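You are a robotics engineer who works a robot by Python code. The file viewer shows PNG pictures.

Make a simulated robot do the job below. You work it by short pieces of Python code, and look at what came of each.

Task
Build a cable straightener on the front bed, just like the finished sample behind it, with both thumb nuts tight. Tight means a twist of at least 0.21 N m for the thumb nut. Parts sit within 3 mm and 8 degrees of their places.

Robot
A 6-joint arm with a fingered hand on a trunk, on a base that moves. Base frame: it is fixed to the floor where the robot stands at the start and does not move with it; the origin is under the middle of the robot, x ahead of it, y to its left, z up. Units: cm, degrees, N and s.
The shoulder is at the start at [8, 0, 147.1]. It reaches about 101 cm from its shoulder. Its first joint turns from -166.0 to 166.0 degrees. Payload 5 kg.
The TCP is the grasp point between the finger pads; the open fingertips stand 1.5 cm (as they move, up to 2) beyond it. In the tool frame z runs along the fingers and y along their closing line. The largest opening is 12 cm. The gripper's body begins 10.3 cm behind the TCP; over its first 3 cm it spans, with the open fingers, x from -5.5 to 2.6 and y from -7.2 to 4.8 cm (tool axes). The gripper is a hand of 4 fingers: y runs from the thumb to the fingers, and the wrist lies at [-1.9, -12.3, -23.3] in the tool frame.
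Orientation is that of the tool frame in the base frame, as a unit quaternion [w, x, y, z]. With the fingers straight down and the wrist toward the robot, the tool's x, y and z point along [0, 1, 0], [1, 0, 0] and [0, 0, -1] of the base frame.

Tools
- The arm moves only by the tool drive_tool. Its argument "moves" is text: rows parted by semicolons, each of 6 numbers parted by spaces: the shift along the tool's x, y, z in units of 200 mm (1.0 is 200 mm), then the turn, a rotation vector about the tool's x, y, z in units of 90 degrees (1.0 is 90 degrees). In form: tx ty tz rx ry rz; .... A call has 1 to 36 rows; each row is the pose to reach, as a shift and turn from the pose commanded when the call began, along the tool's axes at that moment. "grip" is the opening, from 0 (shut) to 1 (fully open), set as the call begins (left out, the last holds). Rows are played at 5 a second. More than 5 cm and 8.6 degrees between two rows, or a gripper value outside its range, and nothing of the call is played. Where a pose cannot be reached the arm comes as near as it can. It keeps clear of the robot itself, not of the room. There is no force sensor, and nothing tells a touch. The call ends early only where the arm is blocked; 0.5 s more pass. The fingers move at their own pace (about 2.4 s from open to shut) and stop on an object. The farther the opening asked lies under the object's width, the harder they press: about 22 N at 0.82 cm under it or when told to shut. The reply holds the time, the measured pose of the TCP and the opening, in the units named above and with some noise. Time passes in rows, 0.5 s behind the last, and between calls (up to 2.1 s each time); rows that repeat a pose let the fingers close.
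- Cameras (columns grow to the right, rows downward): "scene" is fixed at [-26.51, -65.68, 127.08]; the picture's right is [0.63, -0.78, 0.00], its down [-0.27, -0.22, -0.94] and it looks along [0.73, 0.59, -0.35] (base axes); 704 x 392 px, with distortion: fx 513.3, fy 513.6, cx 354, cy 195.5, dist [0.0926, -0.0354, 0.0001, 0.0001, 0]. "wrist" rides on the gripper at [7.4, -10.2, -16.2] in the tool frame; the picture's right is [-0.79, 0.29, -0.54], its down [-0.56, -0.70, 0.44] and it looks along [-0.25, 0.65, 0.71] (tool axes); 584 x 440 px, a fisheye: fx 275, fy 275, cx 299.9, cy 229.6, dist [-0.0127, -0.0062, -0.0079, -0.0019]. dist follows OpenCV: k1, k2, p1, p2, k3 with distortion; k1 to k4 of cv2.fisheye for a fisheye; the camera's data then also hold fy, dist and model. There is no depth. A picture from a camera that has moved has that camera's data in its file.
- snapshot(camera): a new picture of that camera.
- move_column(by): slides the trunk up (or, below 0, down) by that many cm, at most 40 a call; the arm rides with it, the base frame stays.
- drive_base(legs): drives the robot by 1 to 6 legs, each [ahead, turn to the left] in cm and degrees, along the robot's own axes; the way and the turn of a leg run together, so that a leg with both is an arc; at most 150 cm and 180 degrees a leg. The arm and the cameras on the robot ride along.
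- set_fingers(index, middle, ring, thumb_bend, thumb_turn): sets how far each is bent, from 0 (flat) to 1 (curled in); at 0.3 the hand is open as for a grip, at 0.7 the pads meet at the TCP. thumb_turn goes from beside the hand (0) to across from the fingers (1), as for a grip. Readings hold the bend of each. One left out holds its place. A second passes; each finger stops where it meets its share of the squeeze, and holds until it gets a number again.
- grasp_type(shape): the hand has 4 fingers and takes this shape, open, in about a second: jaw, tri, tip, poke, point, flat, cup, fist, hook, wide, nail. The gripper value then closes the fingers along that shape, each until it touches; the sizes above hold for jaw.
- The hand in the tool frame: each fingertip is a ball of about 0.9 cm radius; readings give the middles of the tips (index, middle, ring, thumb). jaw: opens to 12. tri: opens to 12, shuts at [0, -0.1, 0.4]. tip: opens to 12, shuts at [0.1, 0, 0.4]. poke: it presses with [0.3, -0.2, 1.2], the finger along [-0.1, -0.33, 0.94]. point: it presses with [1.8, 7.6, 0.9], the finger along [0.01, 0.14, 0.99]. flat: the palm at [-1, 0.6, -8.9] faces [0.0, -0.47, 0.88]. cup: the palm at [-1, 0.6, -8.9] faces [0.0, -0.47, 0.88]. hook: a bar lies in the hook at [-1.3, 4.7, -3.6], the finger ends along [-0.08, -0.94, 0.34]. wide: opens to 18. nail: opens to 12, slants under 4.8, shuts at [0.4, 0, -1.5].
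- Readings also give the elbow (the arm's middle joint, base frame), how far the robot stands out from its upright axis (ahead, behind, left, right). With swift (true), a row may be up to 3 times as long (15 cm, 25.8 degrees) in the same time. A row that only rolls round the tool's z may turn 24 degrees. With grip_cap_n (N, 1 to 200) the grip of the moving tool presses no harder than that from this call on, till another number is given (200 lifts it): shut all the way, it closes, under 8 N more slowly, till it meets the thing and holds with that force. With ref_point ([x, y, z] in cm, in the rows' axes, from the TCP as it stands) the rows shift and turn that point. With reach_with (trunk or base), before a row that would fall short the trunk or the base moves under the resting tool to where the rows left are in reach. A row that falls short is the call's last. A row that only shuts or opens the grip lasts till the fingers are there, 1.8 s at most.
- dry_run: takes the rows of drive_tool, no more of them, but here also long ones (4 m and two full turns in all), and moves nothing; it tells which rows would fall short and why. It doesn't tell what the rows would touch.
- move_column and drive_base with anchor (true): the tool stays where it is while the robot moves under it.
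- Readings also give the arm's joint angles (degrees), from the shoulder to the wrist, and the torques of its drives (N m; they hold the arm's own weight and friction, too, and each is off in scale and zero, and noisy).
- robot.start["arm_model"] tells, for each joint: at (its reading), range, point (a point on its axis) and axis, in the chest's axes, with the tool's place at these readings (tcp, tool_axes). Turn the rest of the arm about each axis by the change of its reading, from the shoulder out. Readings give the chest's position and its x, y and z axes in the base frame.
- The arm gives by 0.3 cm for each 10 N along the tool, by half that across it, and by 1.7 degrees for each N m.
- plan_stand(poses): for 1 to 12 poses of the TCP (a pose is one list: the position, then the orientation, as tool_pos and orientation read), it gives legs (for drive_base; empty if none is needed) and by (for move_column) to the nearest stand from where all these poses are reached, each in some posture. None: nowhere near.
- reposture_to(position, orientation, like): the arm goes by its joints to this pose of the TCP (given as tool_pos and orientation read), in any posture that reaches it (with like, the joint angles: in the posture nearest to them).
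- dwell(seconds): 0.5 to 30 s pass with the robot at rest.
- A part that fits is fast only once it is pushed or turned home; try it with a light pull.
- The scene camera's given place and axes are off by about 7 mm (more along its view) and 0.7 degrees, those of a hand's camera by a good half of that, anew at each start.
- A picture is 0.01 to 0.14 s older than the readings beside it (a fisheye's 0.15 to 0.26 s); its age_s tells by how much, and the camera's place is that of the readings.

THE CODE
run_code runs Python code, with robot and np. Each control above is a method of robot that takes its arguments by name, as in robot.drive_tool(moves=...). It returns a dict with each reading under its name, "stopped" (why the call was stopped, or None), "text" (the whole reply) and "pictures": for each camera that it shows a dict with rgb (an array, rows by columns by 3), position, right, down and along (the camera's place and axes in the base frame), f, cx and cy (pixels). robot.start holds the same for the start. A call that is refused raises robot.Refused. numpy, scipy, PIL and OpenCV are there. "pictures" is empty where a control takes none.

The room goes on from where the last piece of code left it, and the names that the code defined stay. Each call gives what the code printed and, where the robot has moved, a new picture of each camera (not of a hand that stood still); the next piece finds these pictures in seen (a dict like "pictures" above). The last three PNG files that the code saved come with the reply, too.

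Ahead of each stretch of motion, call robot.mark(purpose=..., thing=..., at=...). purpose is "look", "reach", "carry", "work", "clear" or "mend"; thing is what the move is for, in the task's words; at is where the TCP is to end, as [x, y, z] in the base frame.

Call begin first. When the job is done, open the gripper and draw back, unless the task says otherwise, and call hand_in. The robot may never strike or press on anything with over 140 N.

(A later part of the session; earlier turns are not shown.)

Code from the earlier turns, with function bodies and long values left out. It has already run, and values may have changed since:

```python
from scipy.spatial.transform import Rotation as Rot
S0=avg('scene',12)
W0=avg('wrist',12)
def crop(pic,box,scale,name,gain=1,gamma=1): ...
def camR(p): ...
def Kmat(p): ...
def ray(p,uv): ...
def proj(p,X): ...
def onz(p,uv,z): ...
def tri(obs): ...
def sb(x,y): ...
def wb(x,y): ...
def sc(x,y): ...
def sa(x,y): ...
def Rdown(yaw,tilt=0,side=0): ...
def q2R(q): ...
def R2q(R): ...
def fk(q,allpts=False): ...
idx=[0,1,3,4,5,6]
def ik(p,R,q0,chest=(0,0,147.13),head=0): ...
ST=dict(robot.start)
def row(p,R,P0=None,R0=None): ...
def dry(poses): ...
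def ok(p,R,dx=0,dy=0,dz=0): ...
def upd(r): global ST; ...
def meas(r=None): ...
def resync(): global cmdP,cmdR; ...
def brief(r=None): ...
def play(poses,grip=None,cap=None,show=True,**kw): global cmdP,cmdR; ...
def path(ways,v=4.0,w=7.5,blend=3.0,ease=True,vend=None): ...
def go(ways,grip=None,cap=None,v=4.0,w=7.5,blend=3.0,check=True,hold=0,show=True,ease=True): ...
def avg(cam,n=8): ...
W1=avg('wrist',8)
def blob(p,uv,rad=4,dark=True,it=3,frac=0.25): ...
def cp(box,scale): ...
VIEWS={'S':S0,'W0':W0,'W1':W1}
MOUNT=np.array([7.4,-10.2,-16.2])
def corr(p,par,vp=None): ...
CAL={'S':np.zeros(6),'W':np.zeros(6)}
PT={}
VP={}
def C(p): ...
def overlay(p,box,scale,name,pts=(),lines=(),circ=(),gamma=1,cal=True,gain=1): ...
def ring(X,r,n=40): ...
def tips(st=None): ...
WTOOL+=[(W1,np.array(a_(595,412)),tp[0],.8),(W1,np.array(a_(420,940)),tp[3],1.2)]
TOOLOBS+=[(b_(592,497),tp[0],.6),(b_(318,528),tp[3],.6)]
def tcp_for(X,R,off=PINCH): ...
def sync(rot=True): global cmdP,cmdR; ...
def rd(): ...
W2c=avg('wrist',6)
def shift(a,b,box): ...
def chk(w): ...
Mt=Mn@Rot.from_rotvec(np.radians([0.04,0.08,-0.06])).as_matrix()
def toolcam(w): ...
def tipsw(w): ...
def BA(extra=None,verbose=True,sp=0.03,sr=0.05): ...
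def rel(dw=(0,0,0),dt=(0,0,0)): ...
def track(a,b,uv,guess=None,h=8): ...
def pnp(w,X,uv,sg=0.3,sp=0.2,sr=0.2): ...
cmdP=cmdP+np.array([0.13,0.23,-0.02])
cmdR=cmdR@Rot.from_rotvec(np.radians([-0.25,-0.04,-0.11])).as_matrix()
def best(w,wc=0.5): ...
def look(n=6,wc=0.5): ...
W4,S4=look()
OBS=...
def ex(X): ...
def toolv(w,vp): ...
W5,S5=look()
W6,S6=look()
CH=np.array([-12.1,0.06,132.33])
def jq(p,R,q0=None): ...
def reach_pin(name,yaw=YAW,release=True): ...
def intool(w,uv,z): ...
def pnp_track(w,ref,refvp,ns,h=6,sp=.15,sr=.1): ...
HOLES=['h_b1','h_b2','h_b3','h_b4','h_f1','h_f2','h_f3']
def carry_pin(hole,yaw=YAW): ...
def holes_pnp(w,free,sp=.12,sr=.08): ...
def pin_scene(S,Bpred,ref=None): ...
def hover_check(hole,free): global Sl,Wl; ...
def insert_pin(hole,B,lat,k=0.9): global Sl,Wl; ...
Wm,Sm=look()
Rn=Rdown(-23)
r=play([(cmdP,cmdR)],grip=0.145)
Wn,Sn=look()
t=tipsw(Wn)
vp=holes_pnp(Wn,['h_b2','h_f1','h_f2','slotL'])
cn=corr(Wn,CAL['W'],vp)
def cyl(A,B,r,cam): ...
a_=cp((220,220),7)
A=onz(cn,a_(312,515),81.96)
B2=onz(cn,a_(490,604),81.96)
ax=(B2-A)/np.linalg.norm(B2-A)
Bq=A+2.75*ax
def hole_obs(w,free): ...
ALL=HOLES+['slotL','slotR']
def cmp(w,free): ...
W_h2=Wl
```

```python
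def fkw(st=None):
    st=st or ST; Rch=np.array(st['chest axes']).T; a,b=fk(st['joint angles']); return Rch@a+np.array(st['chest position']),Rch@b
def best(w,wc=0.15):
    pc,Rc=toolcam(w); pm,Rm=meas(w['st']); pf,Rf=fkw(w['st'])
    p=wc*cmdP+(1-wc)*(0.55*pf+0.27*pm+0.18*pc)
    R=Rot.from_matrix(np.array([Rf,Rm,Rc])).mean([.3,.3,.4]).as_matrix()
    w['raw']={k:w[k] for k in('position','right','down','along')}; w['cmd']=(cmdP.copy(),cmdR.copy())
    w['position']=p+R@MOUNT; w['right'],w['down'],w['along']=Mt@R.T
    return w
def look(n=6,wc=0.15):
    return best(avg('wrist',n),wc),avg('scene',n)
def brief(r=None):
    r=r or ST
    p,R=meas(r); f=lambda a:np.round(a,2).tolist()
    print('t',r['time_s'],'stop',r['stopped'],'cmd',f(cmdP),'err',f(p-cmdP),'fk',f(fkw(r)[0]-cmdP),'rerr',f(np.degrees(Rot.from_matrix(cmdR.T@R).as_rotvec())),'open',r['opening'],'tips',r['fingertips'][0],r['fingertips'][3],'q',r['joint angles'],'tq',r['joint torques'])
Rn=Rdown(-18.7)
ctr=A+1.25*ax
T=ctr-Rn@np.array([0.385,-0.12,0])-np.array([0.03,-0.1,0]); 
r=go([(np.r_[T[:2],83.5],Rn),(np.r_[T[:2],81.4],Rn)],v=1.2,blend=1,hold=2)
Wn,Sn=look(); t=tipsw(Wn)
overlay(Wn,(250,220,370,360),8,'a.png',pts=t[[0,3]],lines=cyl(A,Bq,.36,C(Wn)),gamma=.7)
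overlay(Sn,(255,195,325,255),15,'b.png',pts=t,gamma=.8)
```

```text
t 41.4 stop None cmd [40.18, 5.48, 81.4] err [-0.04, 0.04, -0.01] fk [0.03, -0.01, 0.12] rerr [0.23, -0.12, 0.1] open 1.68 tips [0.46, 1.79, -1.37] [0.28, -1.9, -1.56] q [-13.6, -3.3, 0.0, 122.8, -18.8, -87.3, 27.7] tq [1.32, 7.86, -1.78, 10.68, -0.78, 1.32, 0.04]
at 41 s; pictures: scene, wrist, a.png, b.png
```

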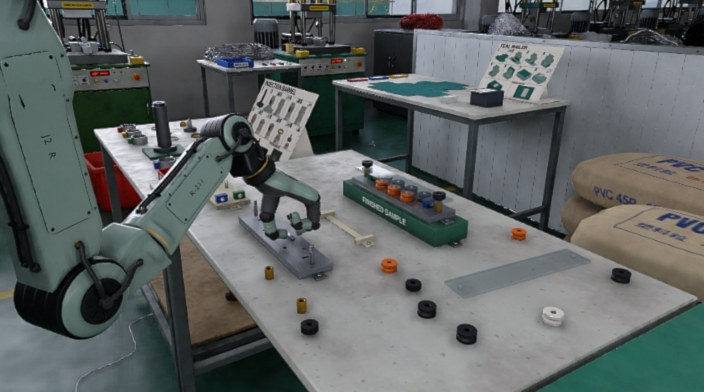

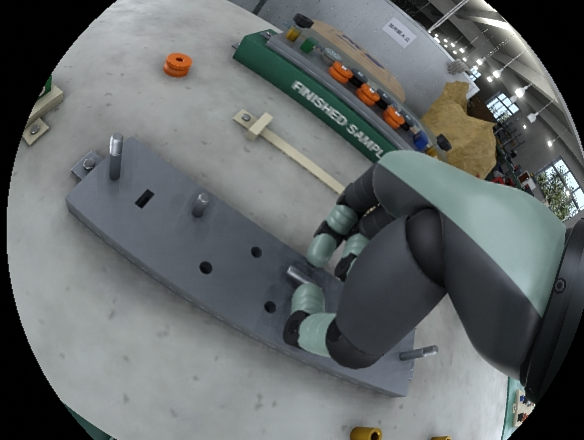

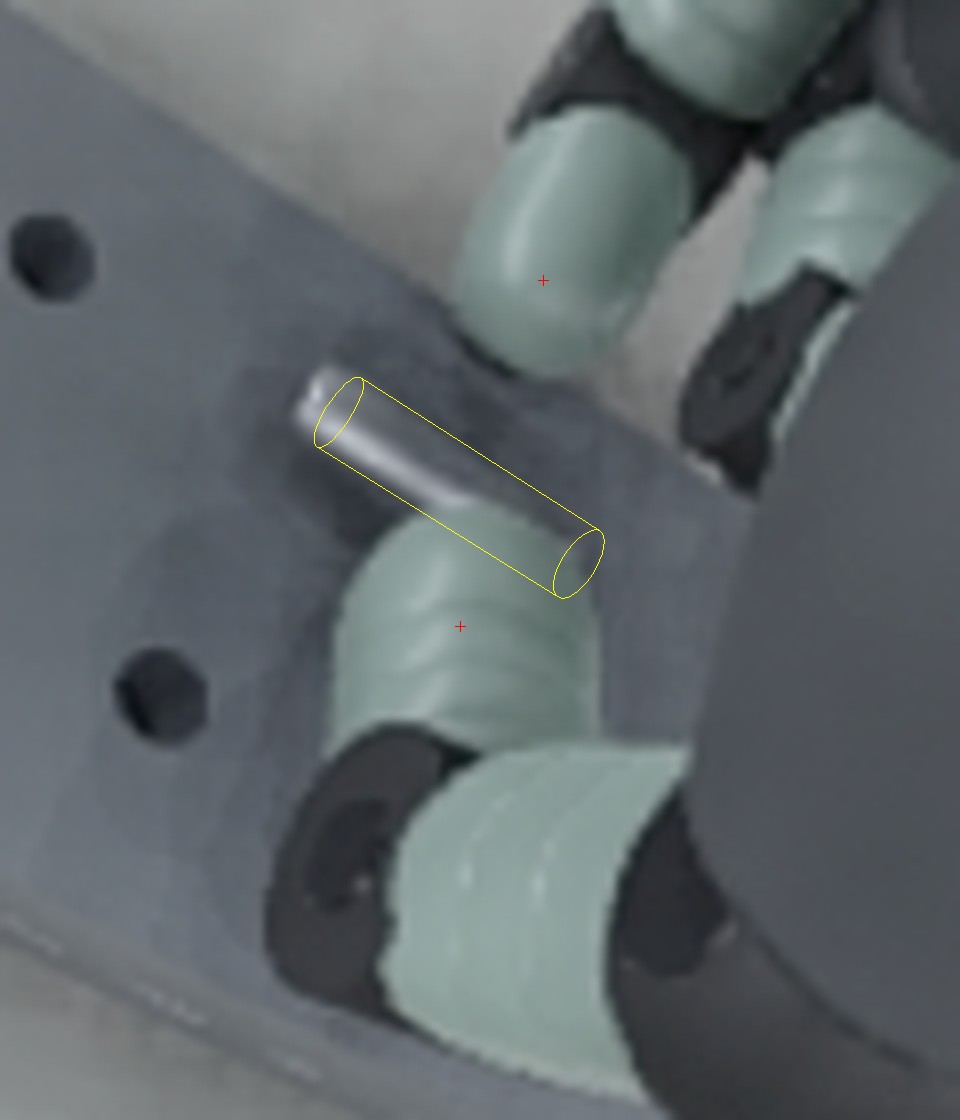

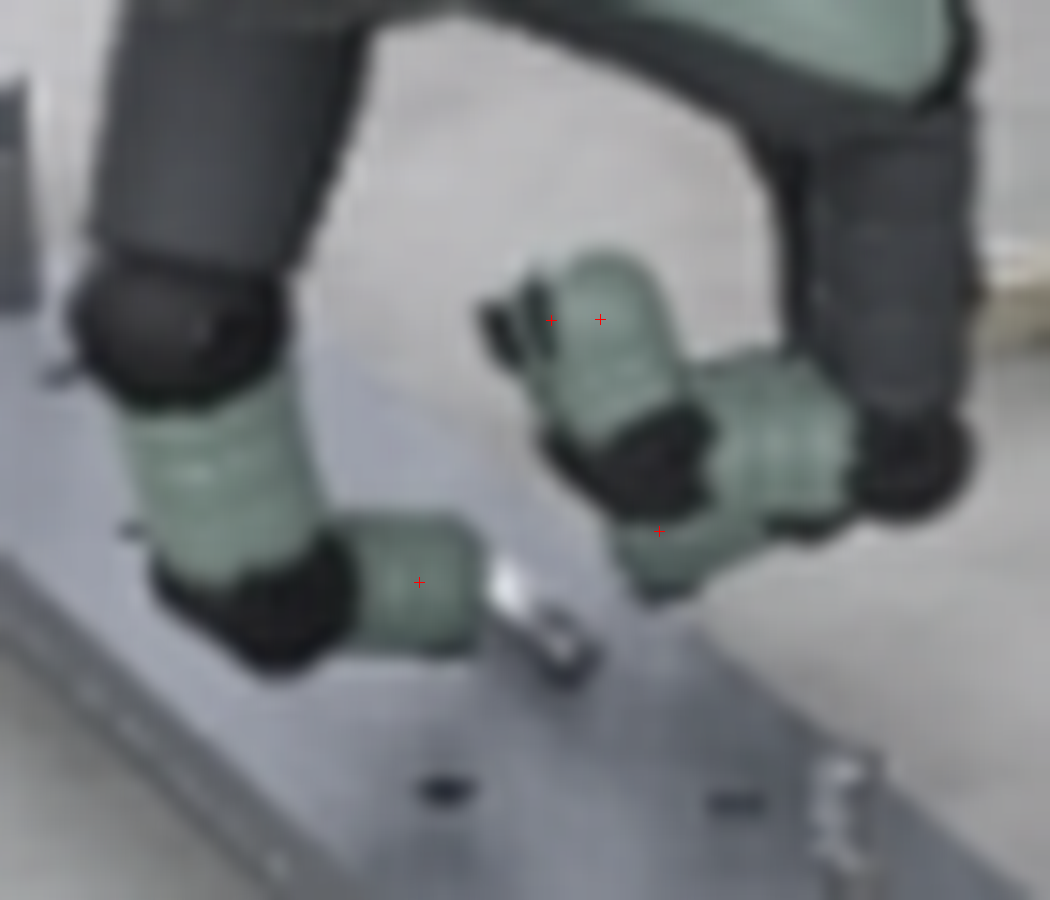

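```python
for z in (81.1,80.95,80.8):
    r=play([(np.r_[cmdP[:2],z],cmdR)])
    if r['joint torques'][1]<6.3: break
```

```text
t 42.0 stop None cmd [40.18, 5.48, 81.1] err [0.03, 0.02, 0.0] fk [-0.02, -0.01, 0.13] rerr [0.23, -0.12, 0.1] open 1.68 tips [0.46, 1.79, -1.37] [0.28, -1.9, -1.56] q [-13.6, -3.5, 0.0, 122.5, -18.8, -86.9, 27.9] tq [1.14, 8.28, -1.75, 10.58, -0.8, 1.33, 0.04]
t 42.5 stop None cmd [40.18, 5.48, 80.95] err [-0.04, 0.05, 0.07] fk [-0.03, -0.01, 0.11] rerr [0.07, -0.09, 0.1] open 1.68 tips [0.46, 1.79, -1.37] [0.28, -1.9, -1.56] q [-13.6, -3.6, 0.0, 122.3, -18.8, -86.6, 28.0] tq [1.03, 8.12, -2.07, 9.73, -0.75, 1.25, -0.01]
t 43.0 stop None cmd [40.18, 5.48, 80.8] err [0.01, 0.04, 0.16] fk [0.08, 0.02, 0.27] rerr [0.09, 0.07, 0.26] open 1.83 tips [0.32, 1.9, -1.47] [0.28, -1.9, -1.56] q [-13.6, -3.6, 0.0, 122.2, -18.8, -86.3, 28.1] tq [0.97, 6.91, -1.71, 9.37, -0.53, 0.88, -0.04]
at 43 s; pictures: scene, wrist
```

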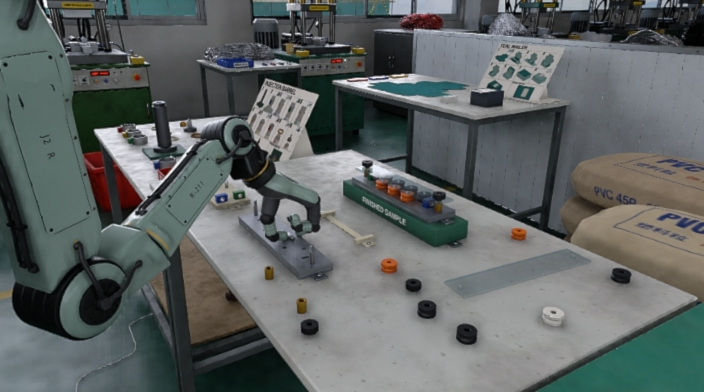

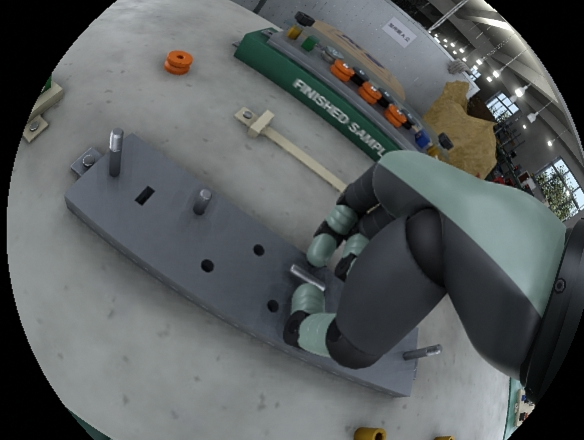

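```python
r=play([(cmdP,cmdR)]*2,grip=0,cap=5); print(r['fingertips'])
Wn,Sn=look(4)
crop(Wn,(270,230,350,330),10,'a.png',gamma=.7)
r=play([(rel((0,0,z)),cmdR) for z in (.3,.9,1.6,2.0,2.0,2.0)]); print(r['fingertips'])
Wn,Sn=look(); t=tipsw(Wn)
overlay(Wn,(270,230,350,330),10,'b.png',pts=t[[0,3]],gamma=.7)
overlay(Sn,(255,195,325,255),15,'c.png',pts=t,gamma=.8)
```

```text
t 44.5 stop None cmd [40.18, 5.48, 80.8] err [-0.02, 0.07, 0.13] fk [0.08, 0.03, 0.26] rerr [0.19, 0.13, 0.26] open 0.33 tips [0.54, 0.94, -1.48] [0.27, -1.25, -1.76] q [-13.6, -3.6, 0.0, 122.2, -18.8, -86.3, 28.1] tq [1.21, 7.07, -1.78, 9.66, -0.75, 0.63, -0.21]
[[0.54, 0.94, -1.48], [-1.1, -0.42, -6.09], [-3.33, -0.83, -6.99], [0.27, -1.25, -1.76]]
t 45.8 stop None cmd [40.18, 5.48, 82.8] err [0.06, -0.08, -0.01] fk [0.05, -0.05, 0.06] rerr [0.16, -0.03, 0.26] open 0.21 tips [0.54, 0.94, -1.48] [0.27, -1.25, -1.76] q [-13.5, -2.5, 0.0, 124.4, -18.7, -89.5, 26.9] tq [0.96, 9.3, -2.17, 10.42, -0.74, 1.16, -0.02]
[[0.54, 0.94, -1.48], [-1.15, -0.31, -6.71], [-3.36, -0.63, -7.67], [0.27, -1.25, -1.76]]
at 46 s; pictures: scene, wrist, a.png, b.png, c.png
```

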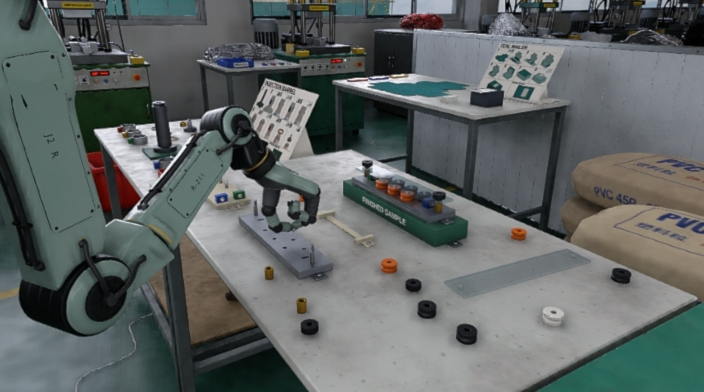

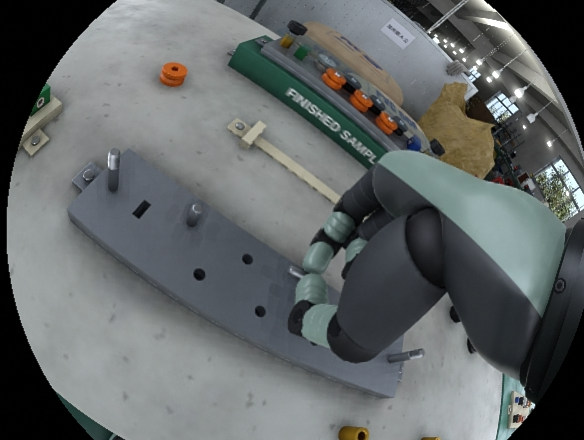

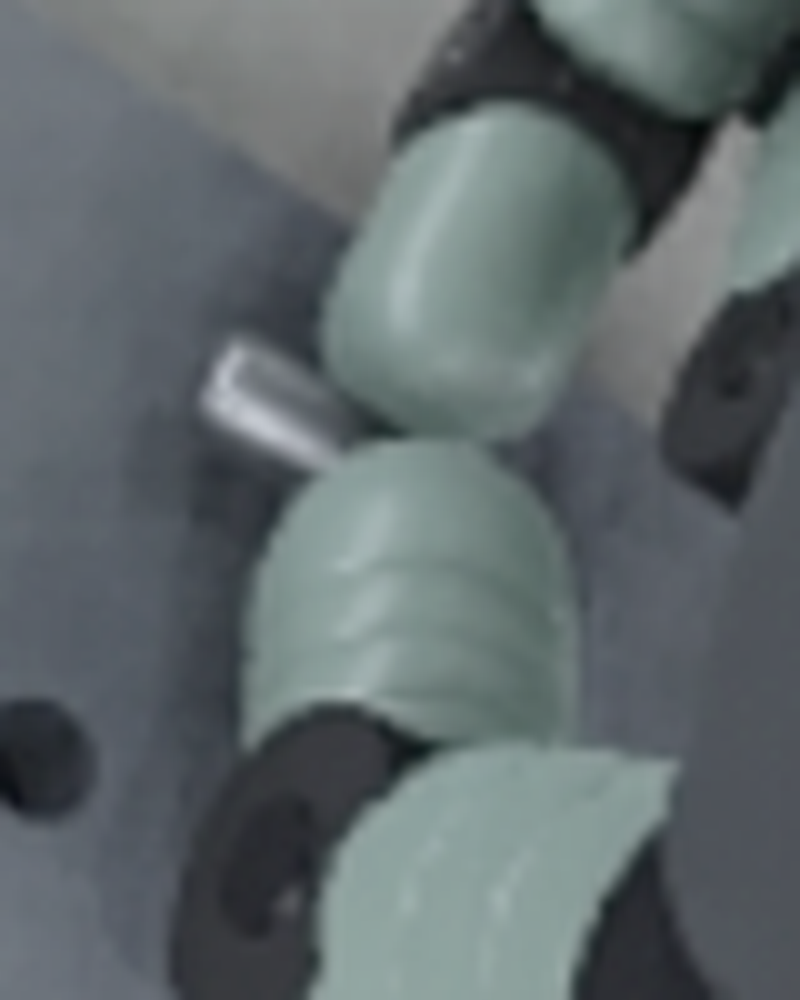

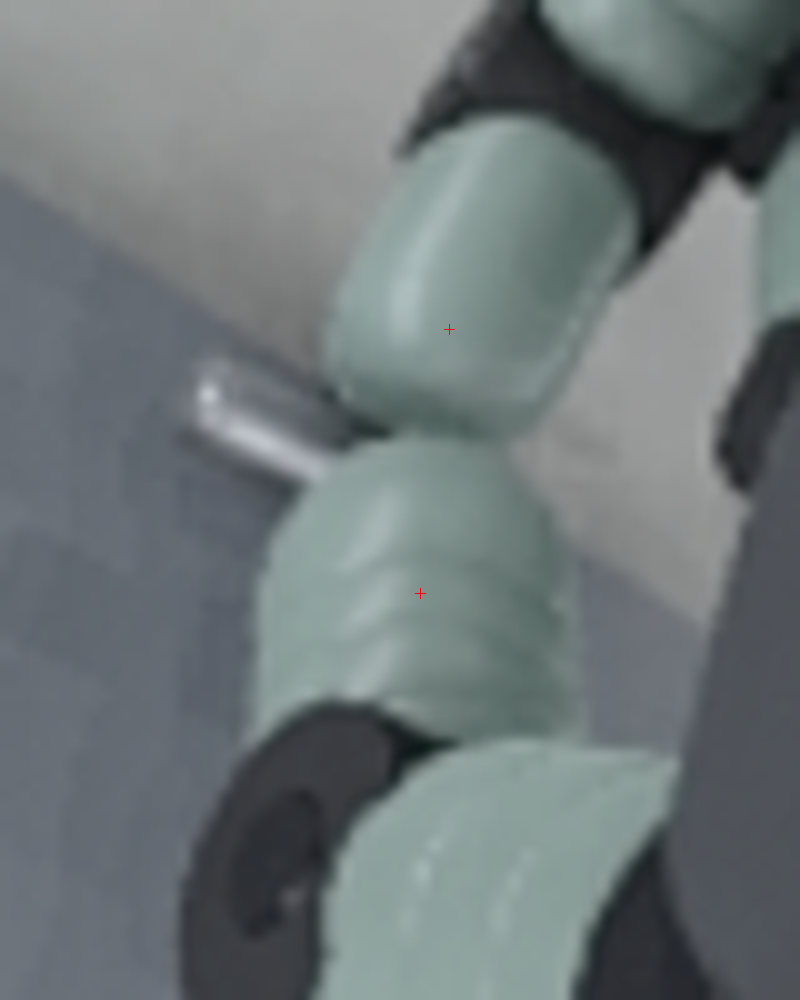

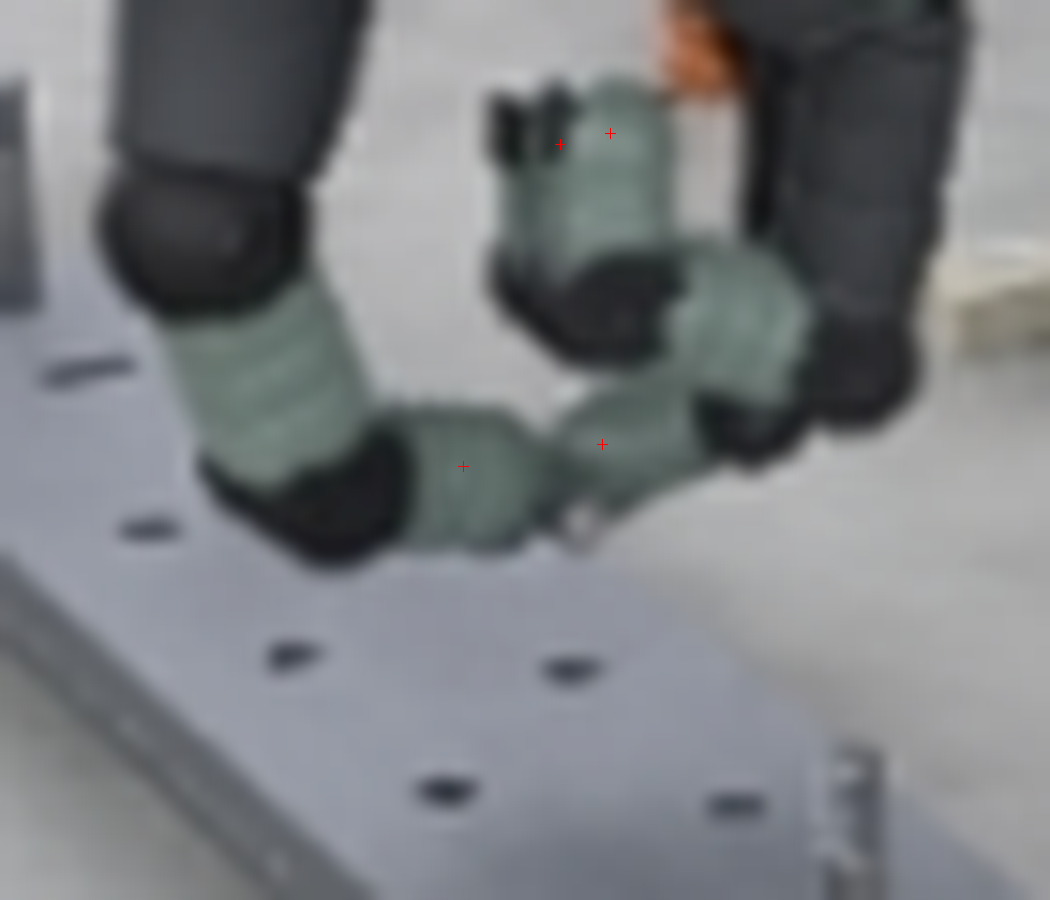

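```python
U_=np.array([np.sin(np.radians(18.6)),np.cos(np.radians(18.6)),0]); V_=np.array([U_[1],-U_[0],0])
BC=(PT['slotL']+PT['slotR'])/2
def uv(X): d=np.array(X)-BC; return np.array([d@U_,d@V_,X[2]])
def xyz(u,v,z): return np.r_[(BC+u*U_+v*V_)[:2],z]
for k in ALL+['bedA','bedB']: print(k,uv(PT[k]))
def jq2(p,R,h=132.33,q0=None):
    bestq=None
    az=-np.degrees(np.arctan2(p[1],p[0]+4))
    for j5 in (-40,0,40):
        for j7 in (-90,0,90):
            q,e=ik(p,R,[az,10,0,110,j5,-90,j7],(CH[0],CH[1],h),-0.2); q=(q+180)%360-180
            if e<.05 and q[3]>0 and q[5]<0: return q[idx].round(0).astype(int).tolist()
    return None
for h in (132.33,142,150):
    print('h',h)
    print(' back set',jq2(xyz(-2,3.6,81),Rdown(71.4),h),'pick',[jq2(xyz(-2,4.3,82),Rdown(71.4,0,s),h) for s in (30,45)])
    print(' front set',jq2(xyz(-6,-3.6,81),Rdown(-108.6),h),jq2(xyz(-6,-3.6,81),Rdown(71.4),h),'pick',jq2(xyz(-6,-4.3,82),Rdown(-108.6,0,45),h),jq2(xyz(-6,-4.3,82),Rdown(71.4,0,-45),h))
    print(' right end',jq2(xyz(-15,2.4,81),Rdown(-30),h),jq2(xyz(-15.7,2.4,82),Rdown(-30,0,45),h))
    print(' place',[(y,s,jq2(PT['h_b2']+[0,0,2],Rdown(y,0,s),h)) for y in (-18.5,30) for s in (-45,45)])
```

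```text
h_b1 [ 7.267  1.549 81.601]
h_b2 [ 2.405  1.533 81.601]
h_b3 [-2.425  1.55  81.601]
h_b4 [-7.28   1.547 81.601]
h_f1 [ 4.838 -1.491 81.602]
h_f2 [-0.01  -1.492 81.602]
h_f3 [-4.862 -1.491 81.601]
slotL [10.712 -0.018 81.602]
slotR [-10.712   0.018  81.602]
bedA [15.036 -3.653 81.601]
bedB [15.065  3.543 81.601]
h 132.33
 back set [10, 12, 103, 38, -105, -68] pick [[11, 28, 73, 46, -117, -57], [12, 36, 52, 49, -119, -55]]
 front set [-21, 10, 106, -40, -134, 106] [14, 2, 116, 39, -109, -69] pick [-41, -8, 114, -59, -112, 144] [10, -26, 132, 35, -62, -101]
 right end [5, -9, 127, -15, -84, 22] [39, -15, 120, 44, -70, 5]
 place [(-18.5, -45, [-36, 15, 94, -59, -107, 19]), (-18.5, 45, [7, -13, 121, 30, -61, 24]), (30, -45, [-31, -7, 120, -37, -72, -17]), (30, 45, [15, 11, 95, 56, -98, -17])]
h 142
 back set [10, 9, 90, 37, -92, -77] pick [[11, 29, 55, 42, -105, -69], None]
 front set [-21, 7, 93, -33, -121, 118] [14, -1, 103, 37, -97, -79] pick [-41, -8, 98, -55, -103, 158] [10, -26, 116, 42, -49, -113]
 right end [5, -12, 113, -16, -68, 26] [39, -15, 104, 50, -59, -9]
 place [(-18.5, -45, [-36, 14, 79, -56, -98, 33]), (-18.5, 45, [7, -13, 105, 36, -47, 13]), (30, -45, [-31, -9, 106, -42, -59, -5]), (30, 45, [15, 11, 79, 56, -89, -30])]
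h 150
 back set [10, 10, 76, 37, -81, -85] pick [[11, 39, 23, 40, -87, -84], None]
 front set [-21, 8, 79, -29, -110, 125] [14, -1, 89, 37, -86, -88] pick [-41, -5, 81, -53, -95, 170] [10, -24, 101, 52, -41, -127]
 right end [5, -12, 100, -18, -55, 31] [39, -12, 88, 57, -51, -22]
 place [(-18.5, -45, [-36, 16, 62, -55, -89, 45]), (-18.5, 45, [7, -11, 90, 46, -37, 0]), (30, -45, [-31, -7, 91, -49, -49, 7]), (30, 45, [15, 14, 60, 57, -80, -43])]
at 46 s; pictures: none, as the robot has not moved
```

```python
print('set',jq2(xyz(-15,3.5,81),Rdown(26.4)),'pick',[jq2(xyz(-15.2,3.8,82),Rdown(26.4,0,s)) for s in (40,45)])
o=hole_obs(Wm,ALL[3:]); vp,e=pnp(Wm,np.array([PT[k] for k in o]),np.array(list(o.values())),.2,.15,.08); cm=corr(Wm,CAL['W'],vp)
a_=cp((280,280),7); b_=cp((230,190),10)
print('corner wrist',uv(onz(cm,a_(993,467),81.6)),'scene',uv(onz(C(S0),b_(1030,722),81.6)),'front',uv(onz(C(S0),b_(695,820),81.6)))
X,e=tri([(cm,a_(1122,609)),(C(S0),b_(818,553))]); print('studR top',uv(X),e)
X,e=tri([(cm,a_(912,648)),(C(S0),b_(824,738))]); print('studR base',uv(X),e)
vp=holes_pnp(Wn,ALL[1:]); cn=corr(Wn,CAL['W'],vp); p,R=toolv(Wn,vp); print(p-cmdP,p-fkw()[0])
e1=cp((270,230),10)(203,390); e2=cp((255,195),15)(583,526)
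for zt_ in (-0.9,-1.0,-1.15):
    E1=onz(cn,e1,p[2]-zt_); E2=onz(C(Sn),e2,p[2]-zt_); print(zt_,R.T@(E1-p),R.T@(E2-p),np.linalg.norm(E1-E2))
```

```text
set [25, -1, 119, 28, -93, -44] pick [[36, 14, 90, 55, -109, -32], [37, 16, 86, 57, -110, -31]]
corner wrist [-15.164   3.594  81.6  ] scene [-15.12   3.55  81.6 ] front [-15.126  -3.409  81.6  ]
studR top [-13.518   0.018  85.33 ] [array([ 0.1, -0.2]), array([-0.1,  0.1])]
studR base [-13.589   0.017  81.572] [array([ 0., -0.]), array([-0.,  0.])]
['h_b2', 'h_f1', 'h_f2', 'slotL'] vp [-0.065 -0.087  0.089 -0.036  0.015  0.048] rms 0.16
[-0.025 -0.125  0.128] [-0.071 -0.075  0.064]
-0.9 [ 1.888 -0.238 -0.901] [-0.685  0.009 -0.899] 2.5853269525690106
-1.0 [ 1.926 -0.306 -1.001] [-0.886 -0.084 -0.999] 2.8210767637044554
-1.15 [ 1.983 -0.408 -1.151] [-1.187 -0.225 -1.148] 3.175976957651312
at 46 s; pictures: none, as the robot has not moved
```

```python
COR=xyz(-15.12,3.58,81.6); Rc_=Rdown(26.4)
T=COR-Rc_@np.array([-0.05,-0.17,0])
robot.mark(purpose='mend',thing='fallen axle pin, laid over the corner of the bed',at=[float(T[0]),float(T[1]),81.0])
r=go([(rel((0,0,3.3)),cmdR),(np.r_[T[:2],86.2],Rc_),(np.r_[T[:2],81.6],Rc_)],v=2.2,w=5,blend=1.5,hold=2)
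Wn,Sn=look(); vp=holes_pnp(Wn,ALL[1:]); cn=corr(Wn,CAL['W'],vp); p,R=toolv(Wn,vp); print(p-cmdP,p-fkw()[0])
E1=p+R@[1.9,-.2,-.95];E2=p+R@[-.8,-.12,-.95]
bedl=[np.array([xyz(-10,3.58,81.6)*[1,1,1]+(COR-xyz(-10,3.58,81.6))*s for s in np.linspace(0,1,9)]+[COR+(xyz(-15.12,-3.58,81.6)-COR)*s for s in np.linspace(0,1,9)])]
overlay(cn,(240,210,360,340),8,'a.png',lines=cyl(E1,E2,.36,cn)+bedl,gamma=.7,cal=False)
overlay(Sn,(300,230,360,285),18,'b.png',lines=cyl(E1,E2,.36,C(Sn))+bedl,gamma=.8)
```

```text
t 49.5 stop None cmd [37.94, -7.58, 81.6] err [0.13, -0.01, 0.18] fk [0.1, 0.02, 0.11] rerr [0.04, -0.16, 0.25] open 0.2 tips [0.68, 0.9, -1.54] [0.27, -1.25, -1.76] q [24.4, -0.2, 0.0, 119.8, 27.7, -93.7, -42.6] tq [1.16, 9.42, -2.02, 10.14, 0.68, 1.11, 0.01]
['h_b2', 'h_b3', 'h_b4', 'h_f1', 'h_f2', 'h_f3', 'slotR'] vp [-0.098 -0.236 -0.012 -0.017  0.018  0.008] rms 0.1
[ 0.024 -0.216  0.099] [-0.072 -0.238 -0.009]
at 50 s; pictures: scene, wrist, a.png, b.png
```

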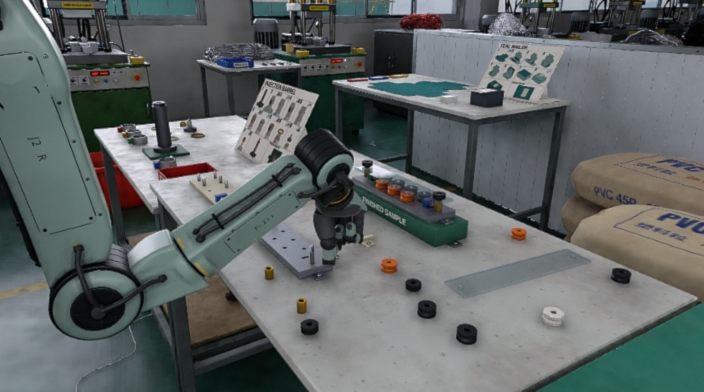

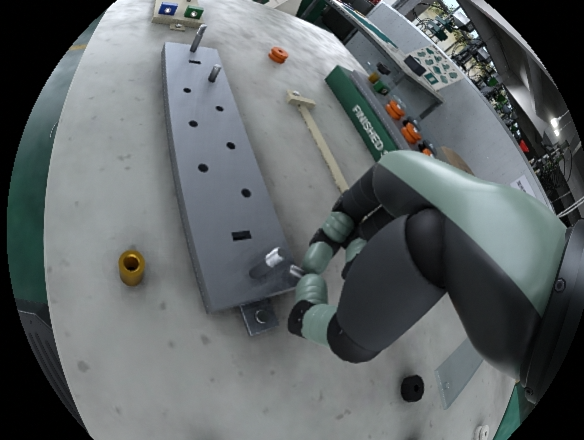

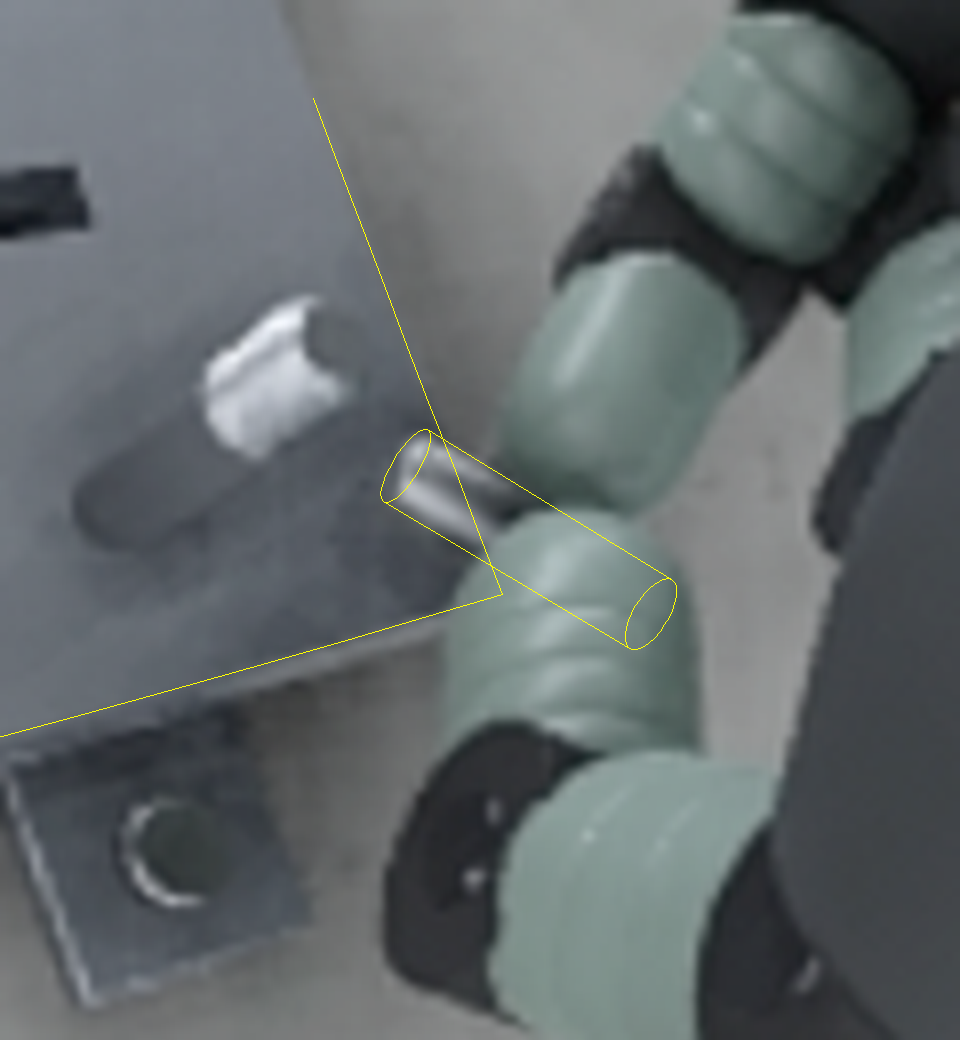

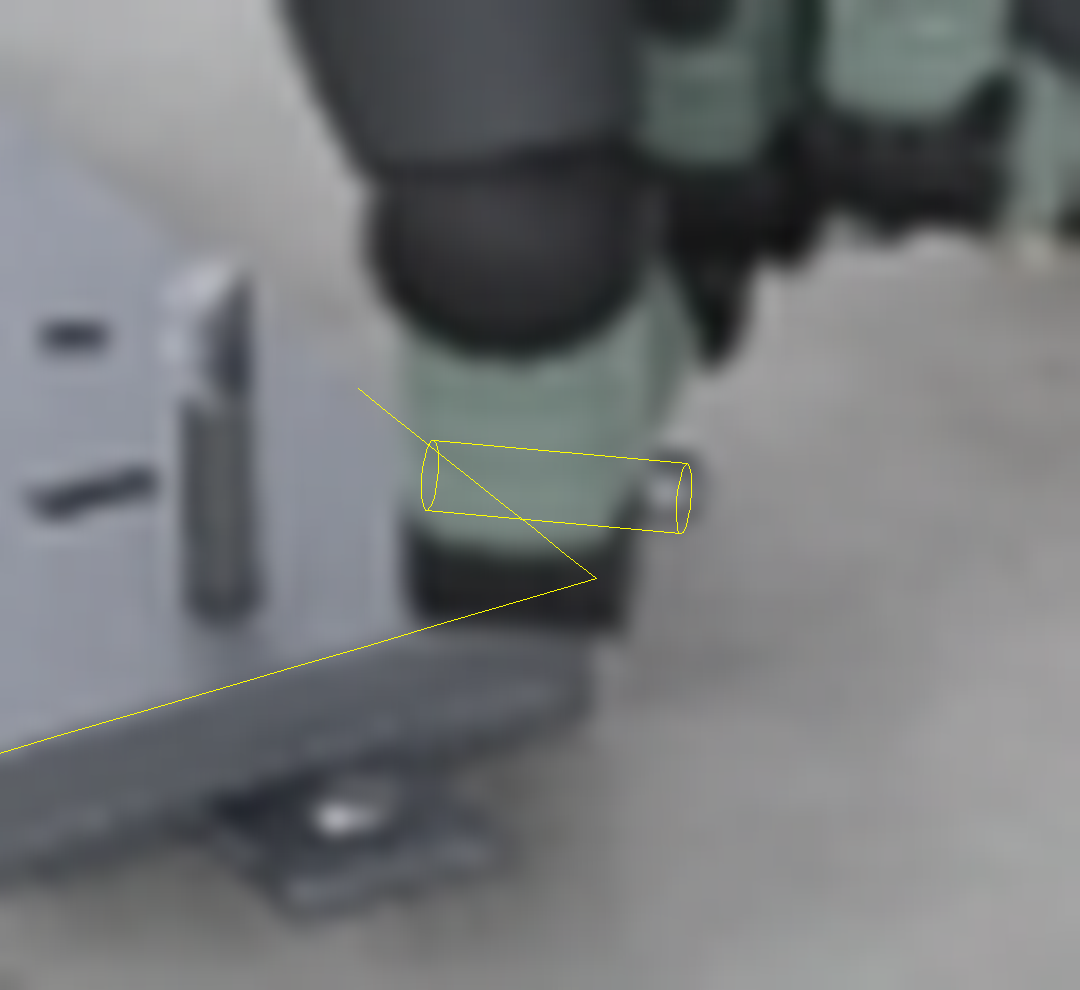

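```python
def rebest(w):
    global cmdP,cmdR
    sv=(cmdP,cmdR); cmdP,cmdR=w['cmd']; w.update(w['raw']); best(w); cmdP,cmdR=sv
def addview(name,w,free,sp=.06):
    VIEWS[name]=w; w['sp']=sp; OBS[:]=[o for o in OBS if not(o[0]==name and o[1] in free)]
    o=hole_obs(w,free)
    for k,u in o.items(): OBS.append((name,k,u,.2 if k[0]=='h' else .35))
    return o
for w in (W4,W5,W_h2,Wm): rebest(w)
# older views: rebuild from the joint readings as well
for w in (W0,W1,W2c):
    if 'raw' not in w:
        w['raw']={k:w[k] for k in('position','right','down','along')}; w['cmd']=fkw(w['st']); rebest(w)
t1=tipsw(W1);t2=tipsw(W2c); t4=tipsw(W4)
WTOOL[:]=[(W1,WTOOL[0][1],t1[0],1.2),(W1,WTOOL[1][1],t1[3],1.5),(W2c,WTOOL[2][1],t2[0],1.2),(W2c,WTOOL[3][1],t2[3],1.5),(W4,np.array(cp((270,250),15)(490,335)),t4[0],1.2),(W4,np.array(cp((270,250),15)(388,688)),t4[3],1.5)]
TOOLOBS[:]=[(TOOLOBS[0][0],t1[0],.7),(TOOLOBS[1][0],t1[3],.7),(TOOLOBS[2][0],t2[0],.6),(TOOLOBS[3][0],t2[3],.6),(cp((258,198),32)(635,335),t4[0],.6),(cp((258,198),32)(330,392),t4[3],.6)]
W4['sp']=.06
addview('W5',W5,ALL[1:]); addview('Wh2',W_h2,ALL[2:]); addview('Wm',Wm,ALL[3:]); Wc=Wn; addview('Wc',Wc,ALL[1:])
a_=cp((280,280),7); b_=cp((230,190),10); c_=cp((240,210),8)
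OBS+=[('Wm','bedC',a_(993,467),.4),('S','bedC',b_(1030,722),.4),('Wm','studRt',a_(1122,609),.5),('S','studRt',b_(818,553),.6),('Wc','studRt',c_(338,336),.5),('Wm','studRb',a_(912,648),.5),('S','studRb',b_(824,738),.4),('Wc','studRb',c_(115,512),.6)]
import time; t0=time.time(); D=BA(ex,verbose=False); print(time.time()-t0,D['tool'],D['wtool'])
crop(Wc,(90,0,330,330),4,'a.png',gamma=.8)
for k in PT: 
    if k[0] in'hsb': print(k,PT[k])
```

```text
S [-0.828 -0.512  1.359  0.199 -0.1    0.262] [0.263 0.34  0.49  0.184 0.142 0.191]
W [-0.314  0.263  0.276 -0.057  0.099 -0.058] [0.053 0.052 0.08  0.092 0.1   0.08 ] cost 47.02001242816382 241
{'S': 0.17, 'W0': 0.34, 'W1': 0.24, 'W2': 0.25, 'W4': 0.13, 'W5': 0.21, 'Wh2': 0.08, 'Wm': 0.17, 'Wc': 0.12, 'tool': 0.22, 'wtool': 0.78}
  W0 [ 0.022 -0.055  0.014 -0.004 -0.015 -0.012]
  W1 [-0.074  0.075  0.059  0.025 -0.129  0.373]
  W2 [-0.004  0.035  0.009  0.003  0.016 -0.024]
  W4 [ 0.018  0.004 -0.015 -0.009  0.     0.025]
  W5 [ 0.011 -0.007  0.017 -0.003 -0.005 -0.022]
  Wc [-0.031 -0.037 -0.025 -0.015  0.009  0.013]
  Wh2 [ 0.018 -0.02  -0.017  0.008 -0.005 -0.003]
  Wm [ 0.027  0.013  0.022  0.009 -0.004 -0.002]
12.622981309890747 [[-0.068 -0.224]
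 [ 0.434 -0.139]
 [-0.007 -0.011]
 [ 0.343 -0.201]
 [ 0.23   0.115]
 [ 0.271 -0.007]] [[-1.172 -0.811]
 [-0.451 -0.833]
 [-0.786  0.526]
 [ 0.289  1.168]
 [ 1.242  0.365]
 [ 0.132  0.54 ]]
h_b1 [42.985 14.214 81.671]
h_b2 [41.437  9.654 81.673]
h_b3 [39.93   5.083 81.672]
h_b4 [38.406  0.515 81.672]
h_f1 [39.349 12.884 81.671]
h_f2 [37.829  8.319 81.672]
h_f3 [36.304  3.744 81.671]
slotL [42.58  17.941 81.67 ]
slotR [35.901 -2.257 81.67 ]
sp1 [28.226 -0.612 81.07 ]
sp2 [ 24.402 -12.58   81.069]
b_tr [45.692 33.322 83.051]
bedA [40.519 23.171 81.671]
bedB [47.315 20.936 81.671]
bedC [37.865 -7.529 81.671]
studRb [35.009 -4.937 81.644]
studRt [35.05  -4.897 85.385]
at 50 s; pictures: a.png
```

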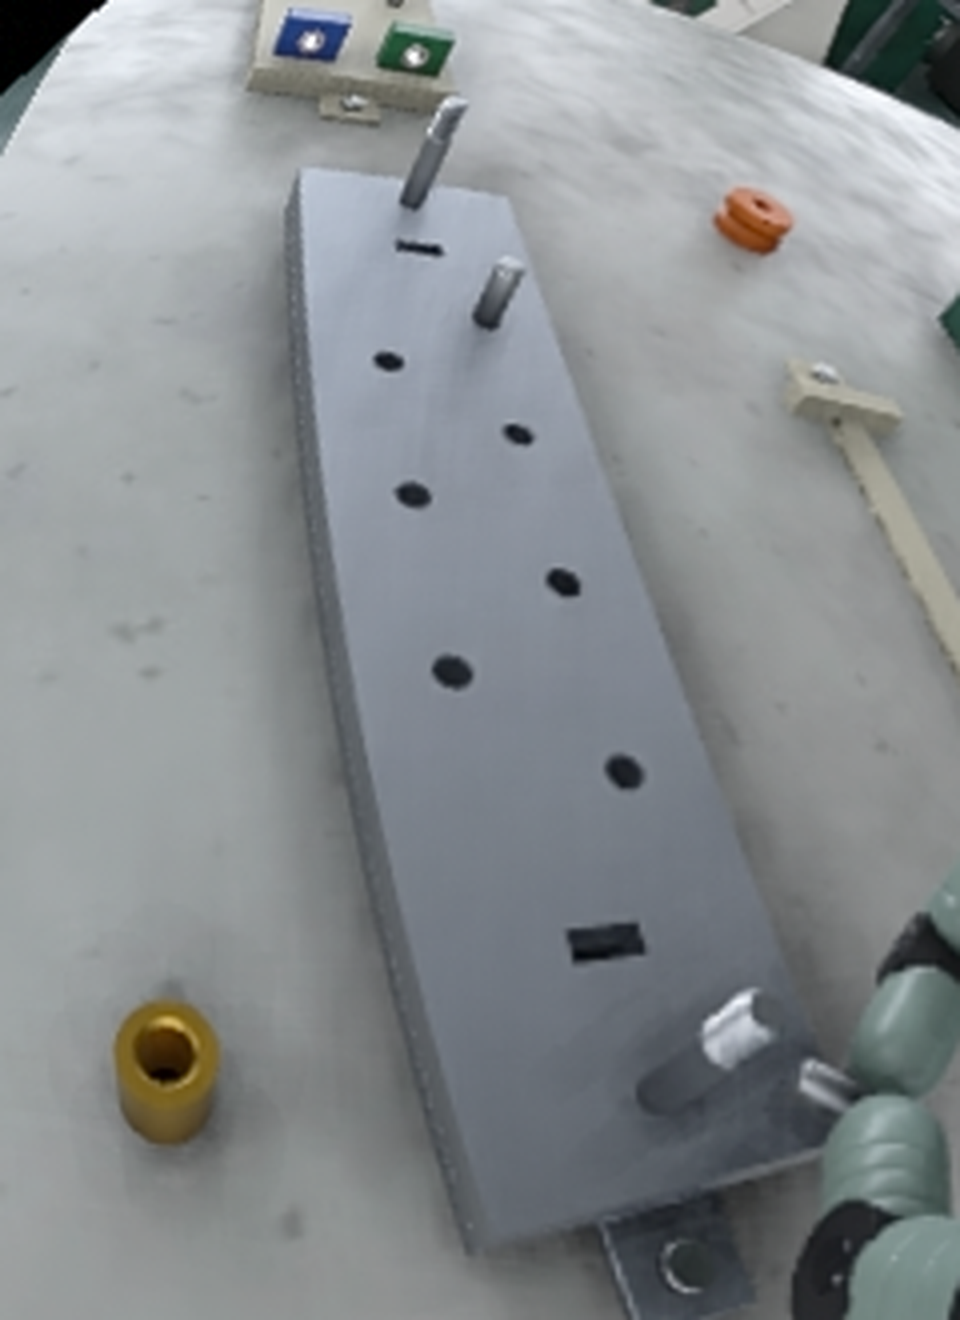

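```python
ang=np.arctan2(*(PT['h_b1']-PT['h_b4']+PT['h_f1']-PT['h_f3'])[:2]); print(np.degrees(ang))
U_=np.array([np.sin(ang),np.cos(ang),0]); V_=np.array([U_[1],-U_[0],0]); BC=(PT['slotL']+PT['slotR'])/2; ZB=81.67; YAW=-float(np.degrees(ang))
cn=corr(Wc,CAL['W'],VP['Wc']); p,R=toolv(Wc,VP['Wc']); print(p-cmdP,uv(PT['bedC']))
e1=cp((240,210),8)(411,468); e2=cp((300,230),18)(692,491)
for zt_ in (-0.9,-1.0,-1.1):
    E1=onz(cn,e1,p[2]-zt_); E2=onz(C(Sn),e2,p[2]-zt_); print(zt_,R.T@(E1-p),R.T@(E2-p),np.linalg.norm(E1-E2))
print('corner in tool',R.T@(PT['bedC']-p))
```

```text
18.461068836350037
[ 0.094 -0.015  0.088] [-15.016   3.563  81.671]
-0.9 [ 1.778 -0.148 -0.905] [-0.796  0.282 -0.898] 2.609679501219085
-1.0 [ 1.816 -0.216 -1.005] [-0.845  0.096 -0.998] 2.679529280320666
-1.1 [ 1.854 -0.285 -1.105] [-0.894 -0.089 -1.097] 2.7553658466192337
corner in tool [ 0.134 -0.119  0.016]
at 50 s; pictures: none, as the robot has not moved
```

```python
p1=rel(dt=(0.25,0.03,0))
r=play([(p1-[0,0,z],cmdR) for z in (.1,.35,.55,.68)])
r=play([(cmdP,cmdR)]*2,grip=0.085)
Wn,Sn=look(4)
crop(Wn,(260,230,350,330),10,'a.png',gamma=.7)
crop(Sn,(300,230,360,285),18,'b.png',gamma=.8)
```

```text
t 50.6 stop None cmd [37.85, -7.34, 80.92] err [0.01, -0.04, 0.07] fk [-0.0, 0.0, 0.21] rerr [0.04, -0.16, 0.25] open 0.2 tips [0.68, 0.9, -1.54] [0.27, -1.25, -1.76] q [24.2, -0.9, 0.0, 119.5, 27.6, -92.7, -42.9] tq [1.37, 8.65, -2.08, 9.67, 0.74, 0.88, -0.06]
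t 52.2 stop None cmd [37.85, -7.34, 80.92] err [0.01, -0.04, 0.04] fk [0.04, -0.01, 0.22] rerr [0.04, -0.16, 0.25] open 1.07 tips [0.56, 1.54, -1.47] [0.28, -1.5, -1.71] q [24.2, -0.9, 0.0, 119.5, 27.6, -92.6, -42.9] tq [1.42, 9.82, -2.04, 10.13, 0.77, 0.93, -0.02]
at 52 s; pictures: scene, wrist, a.png, b.png
```

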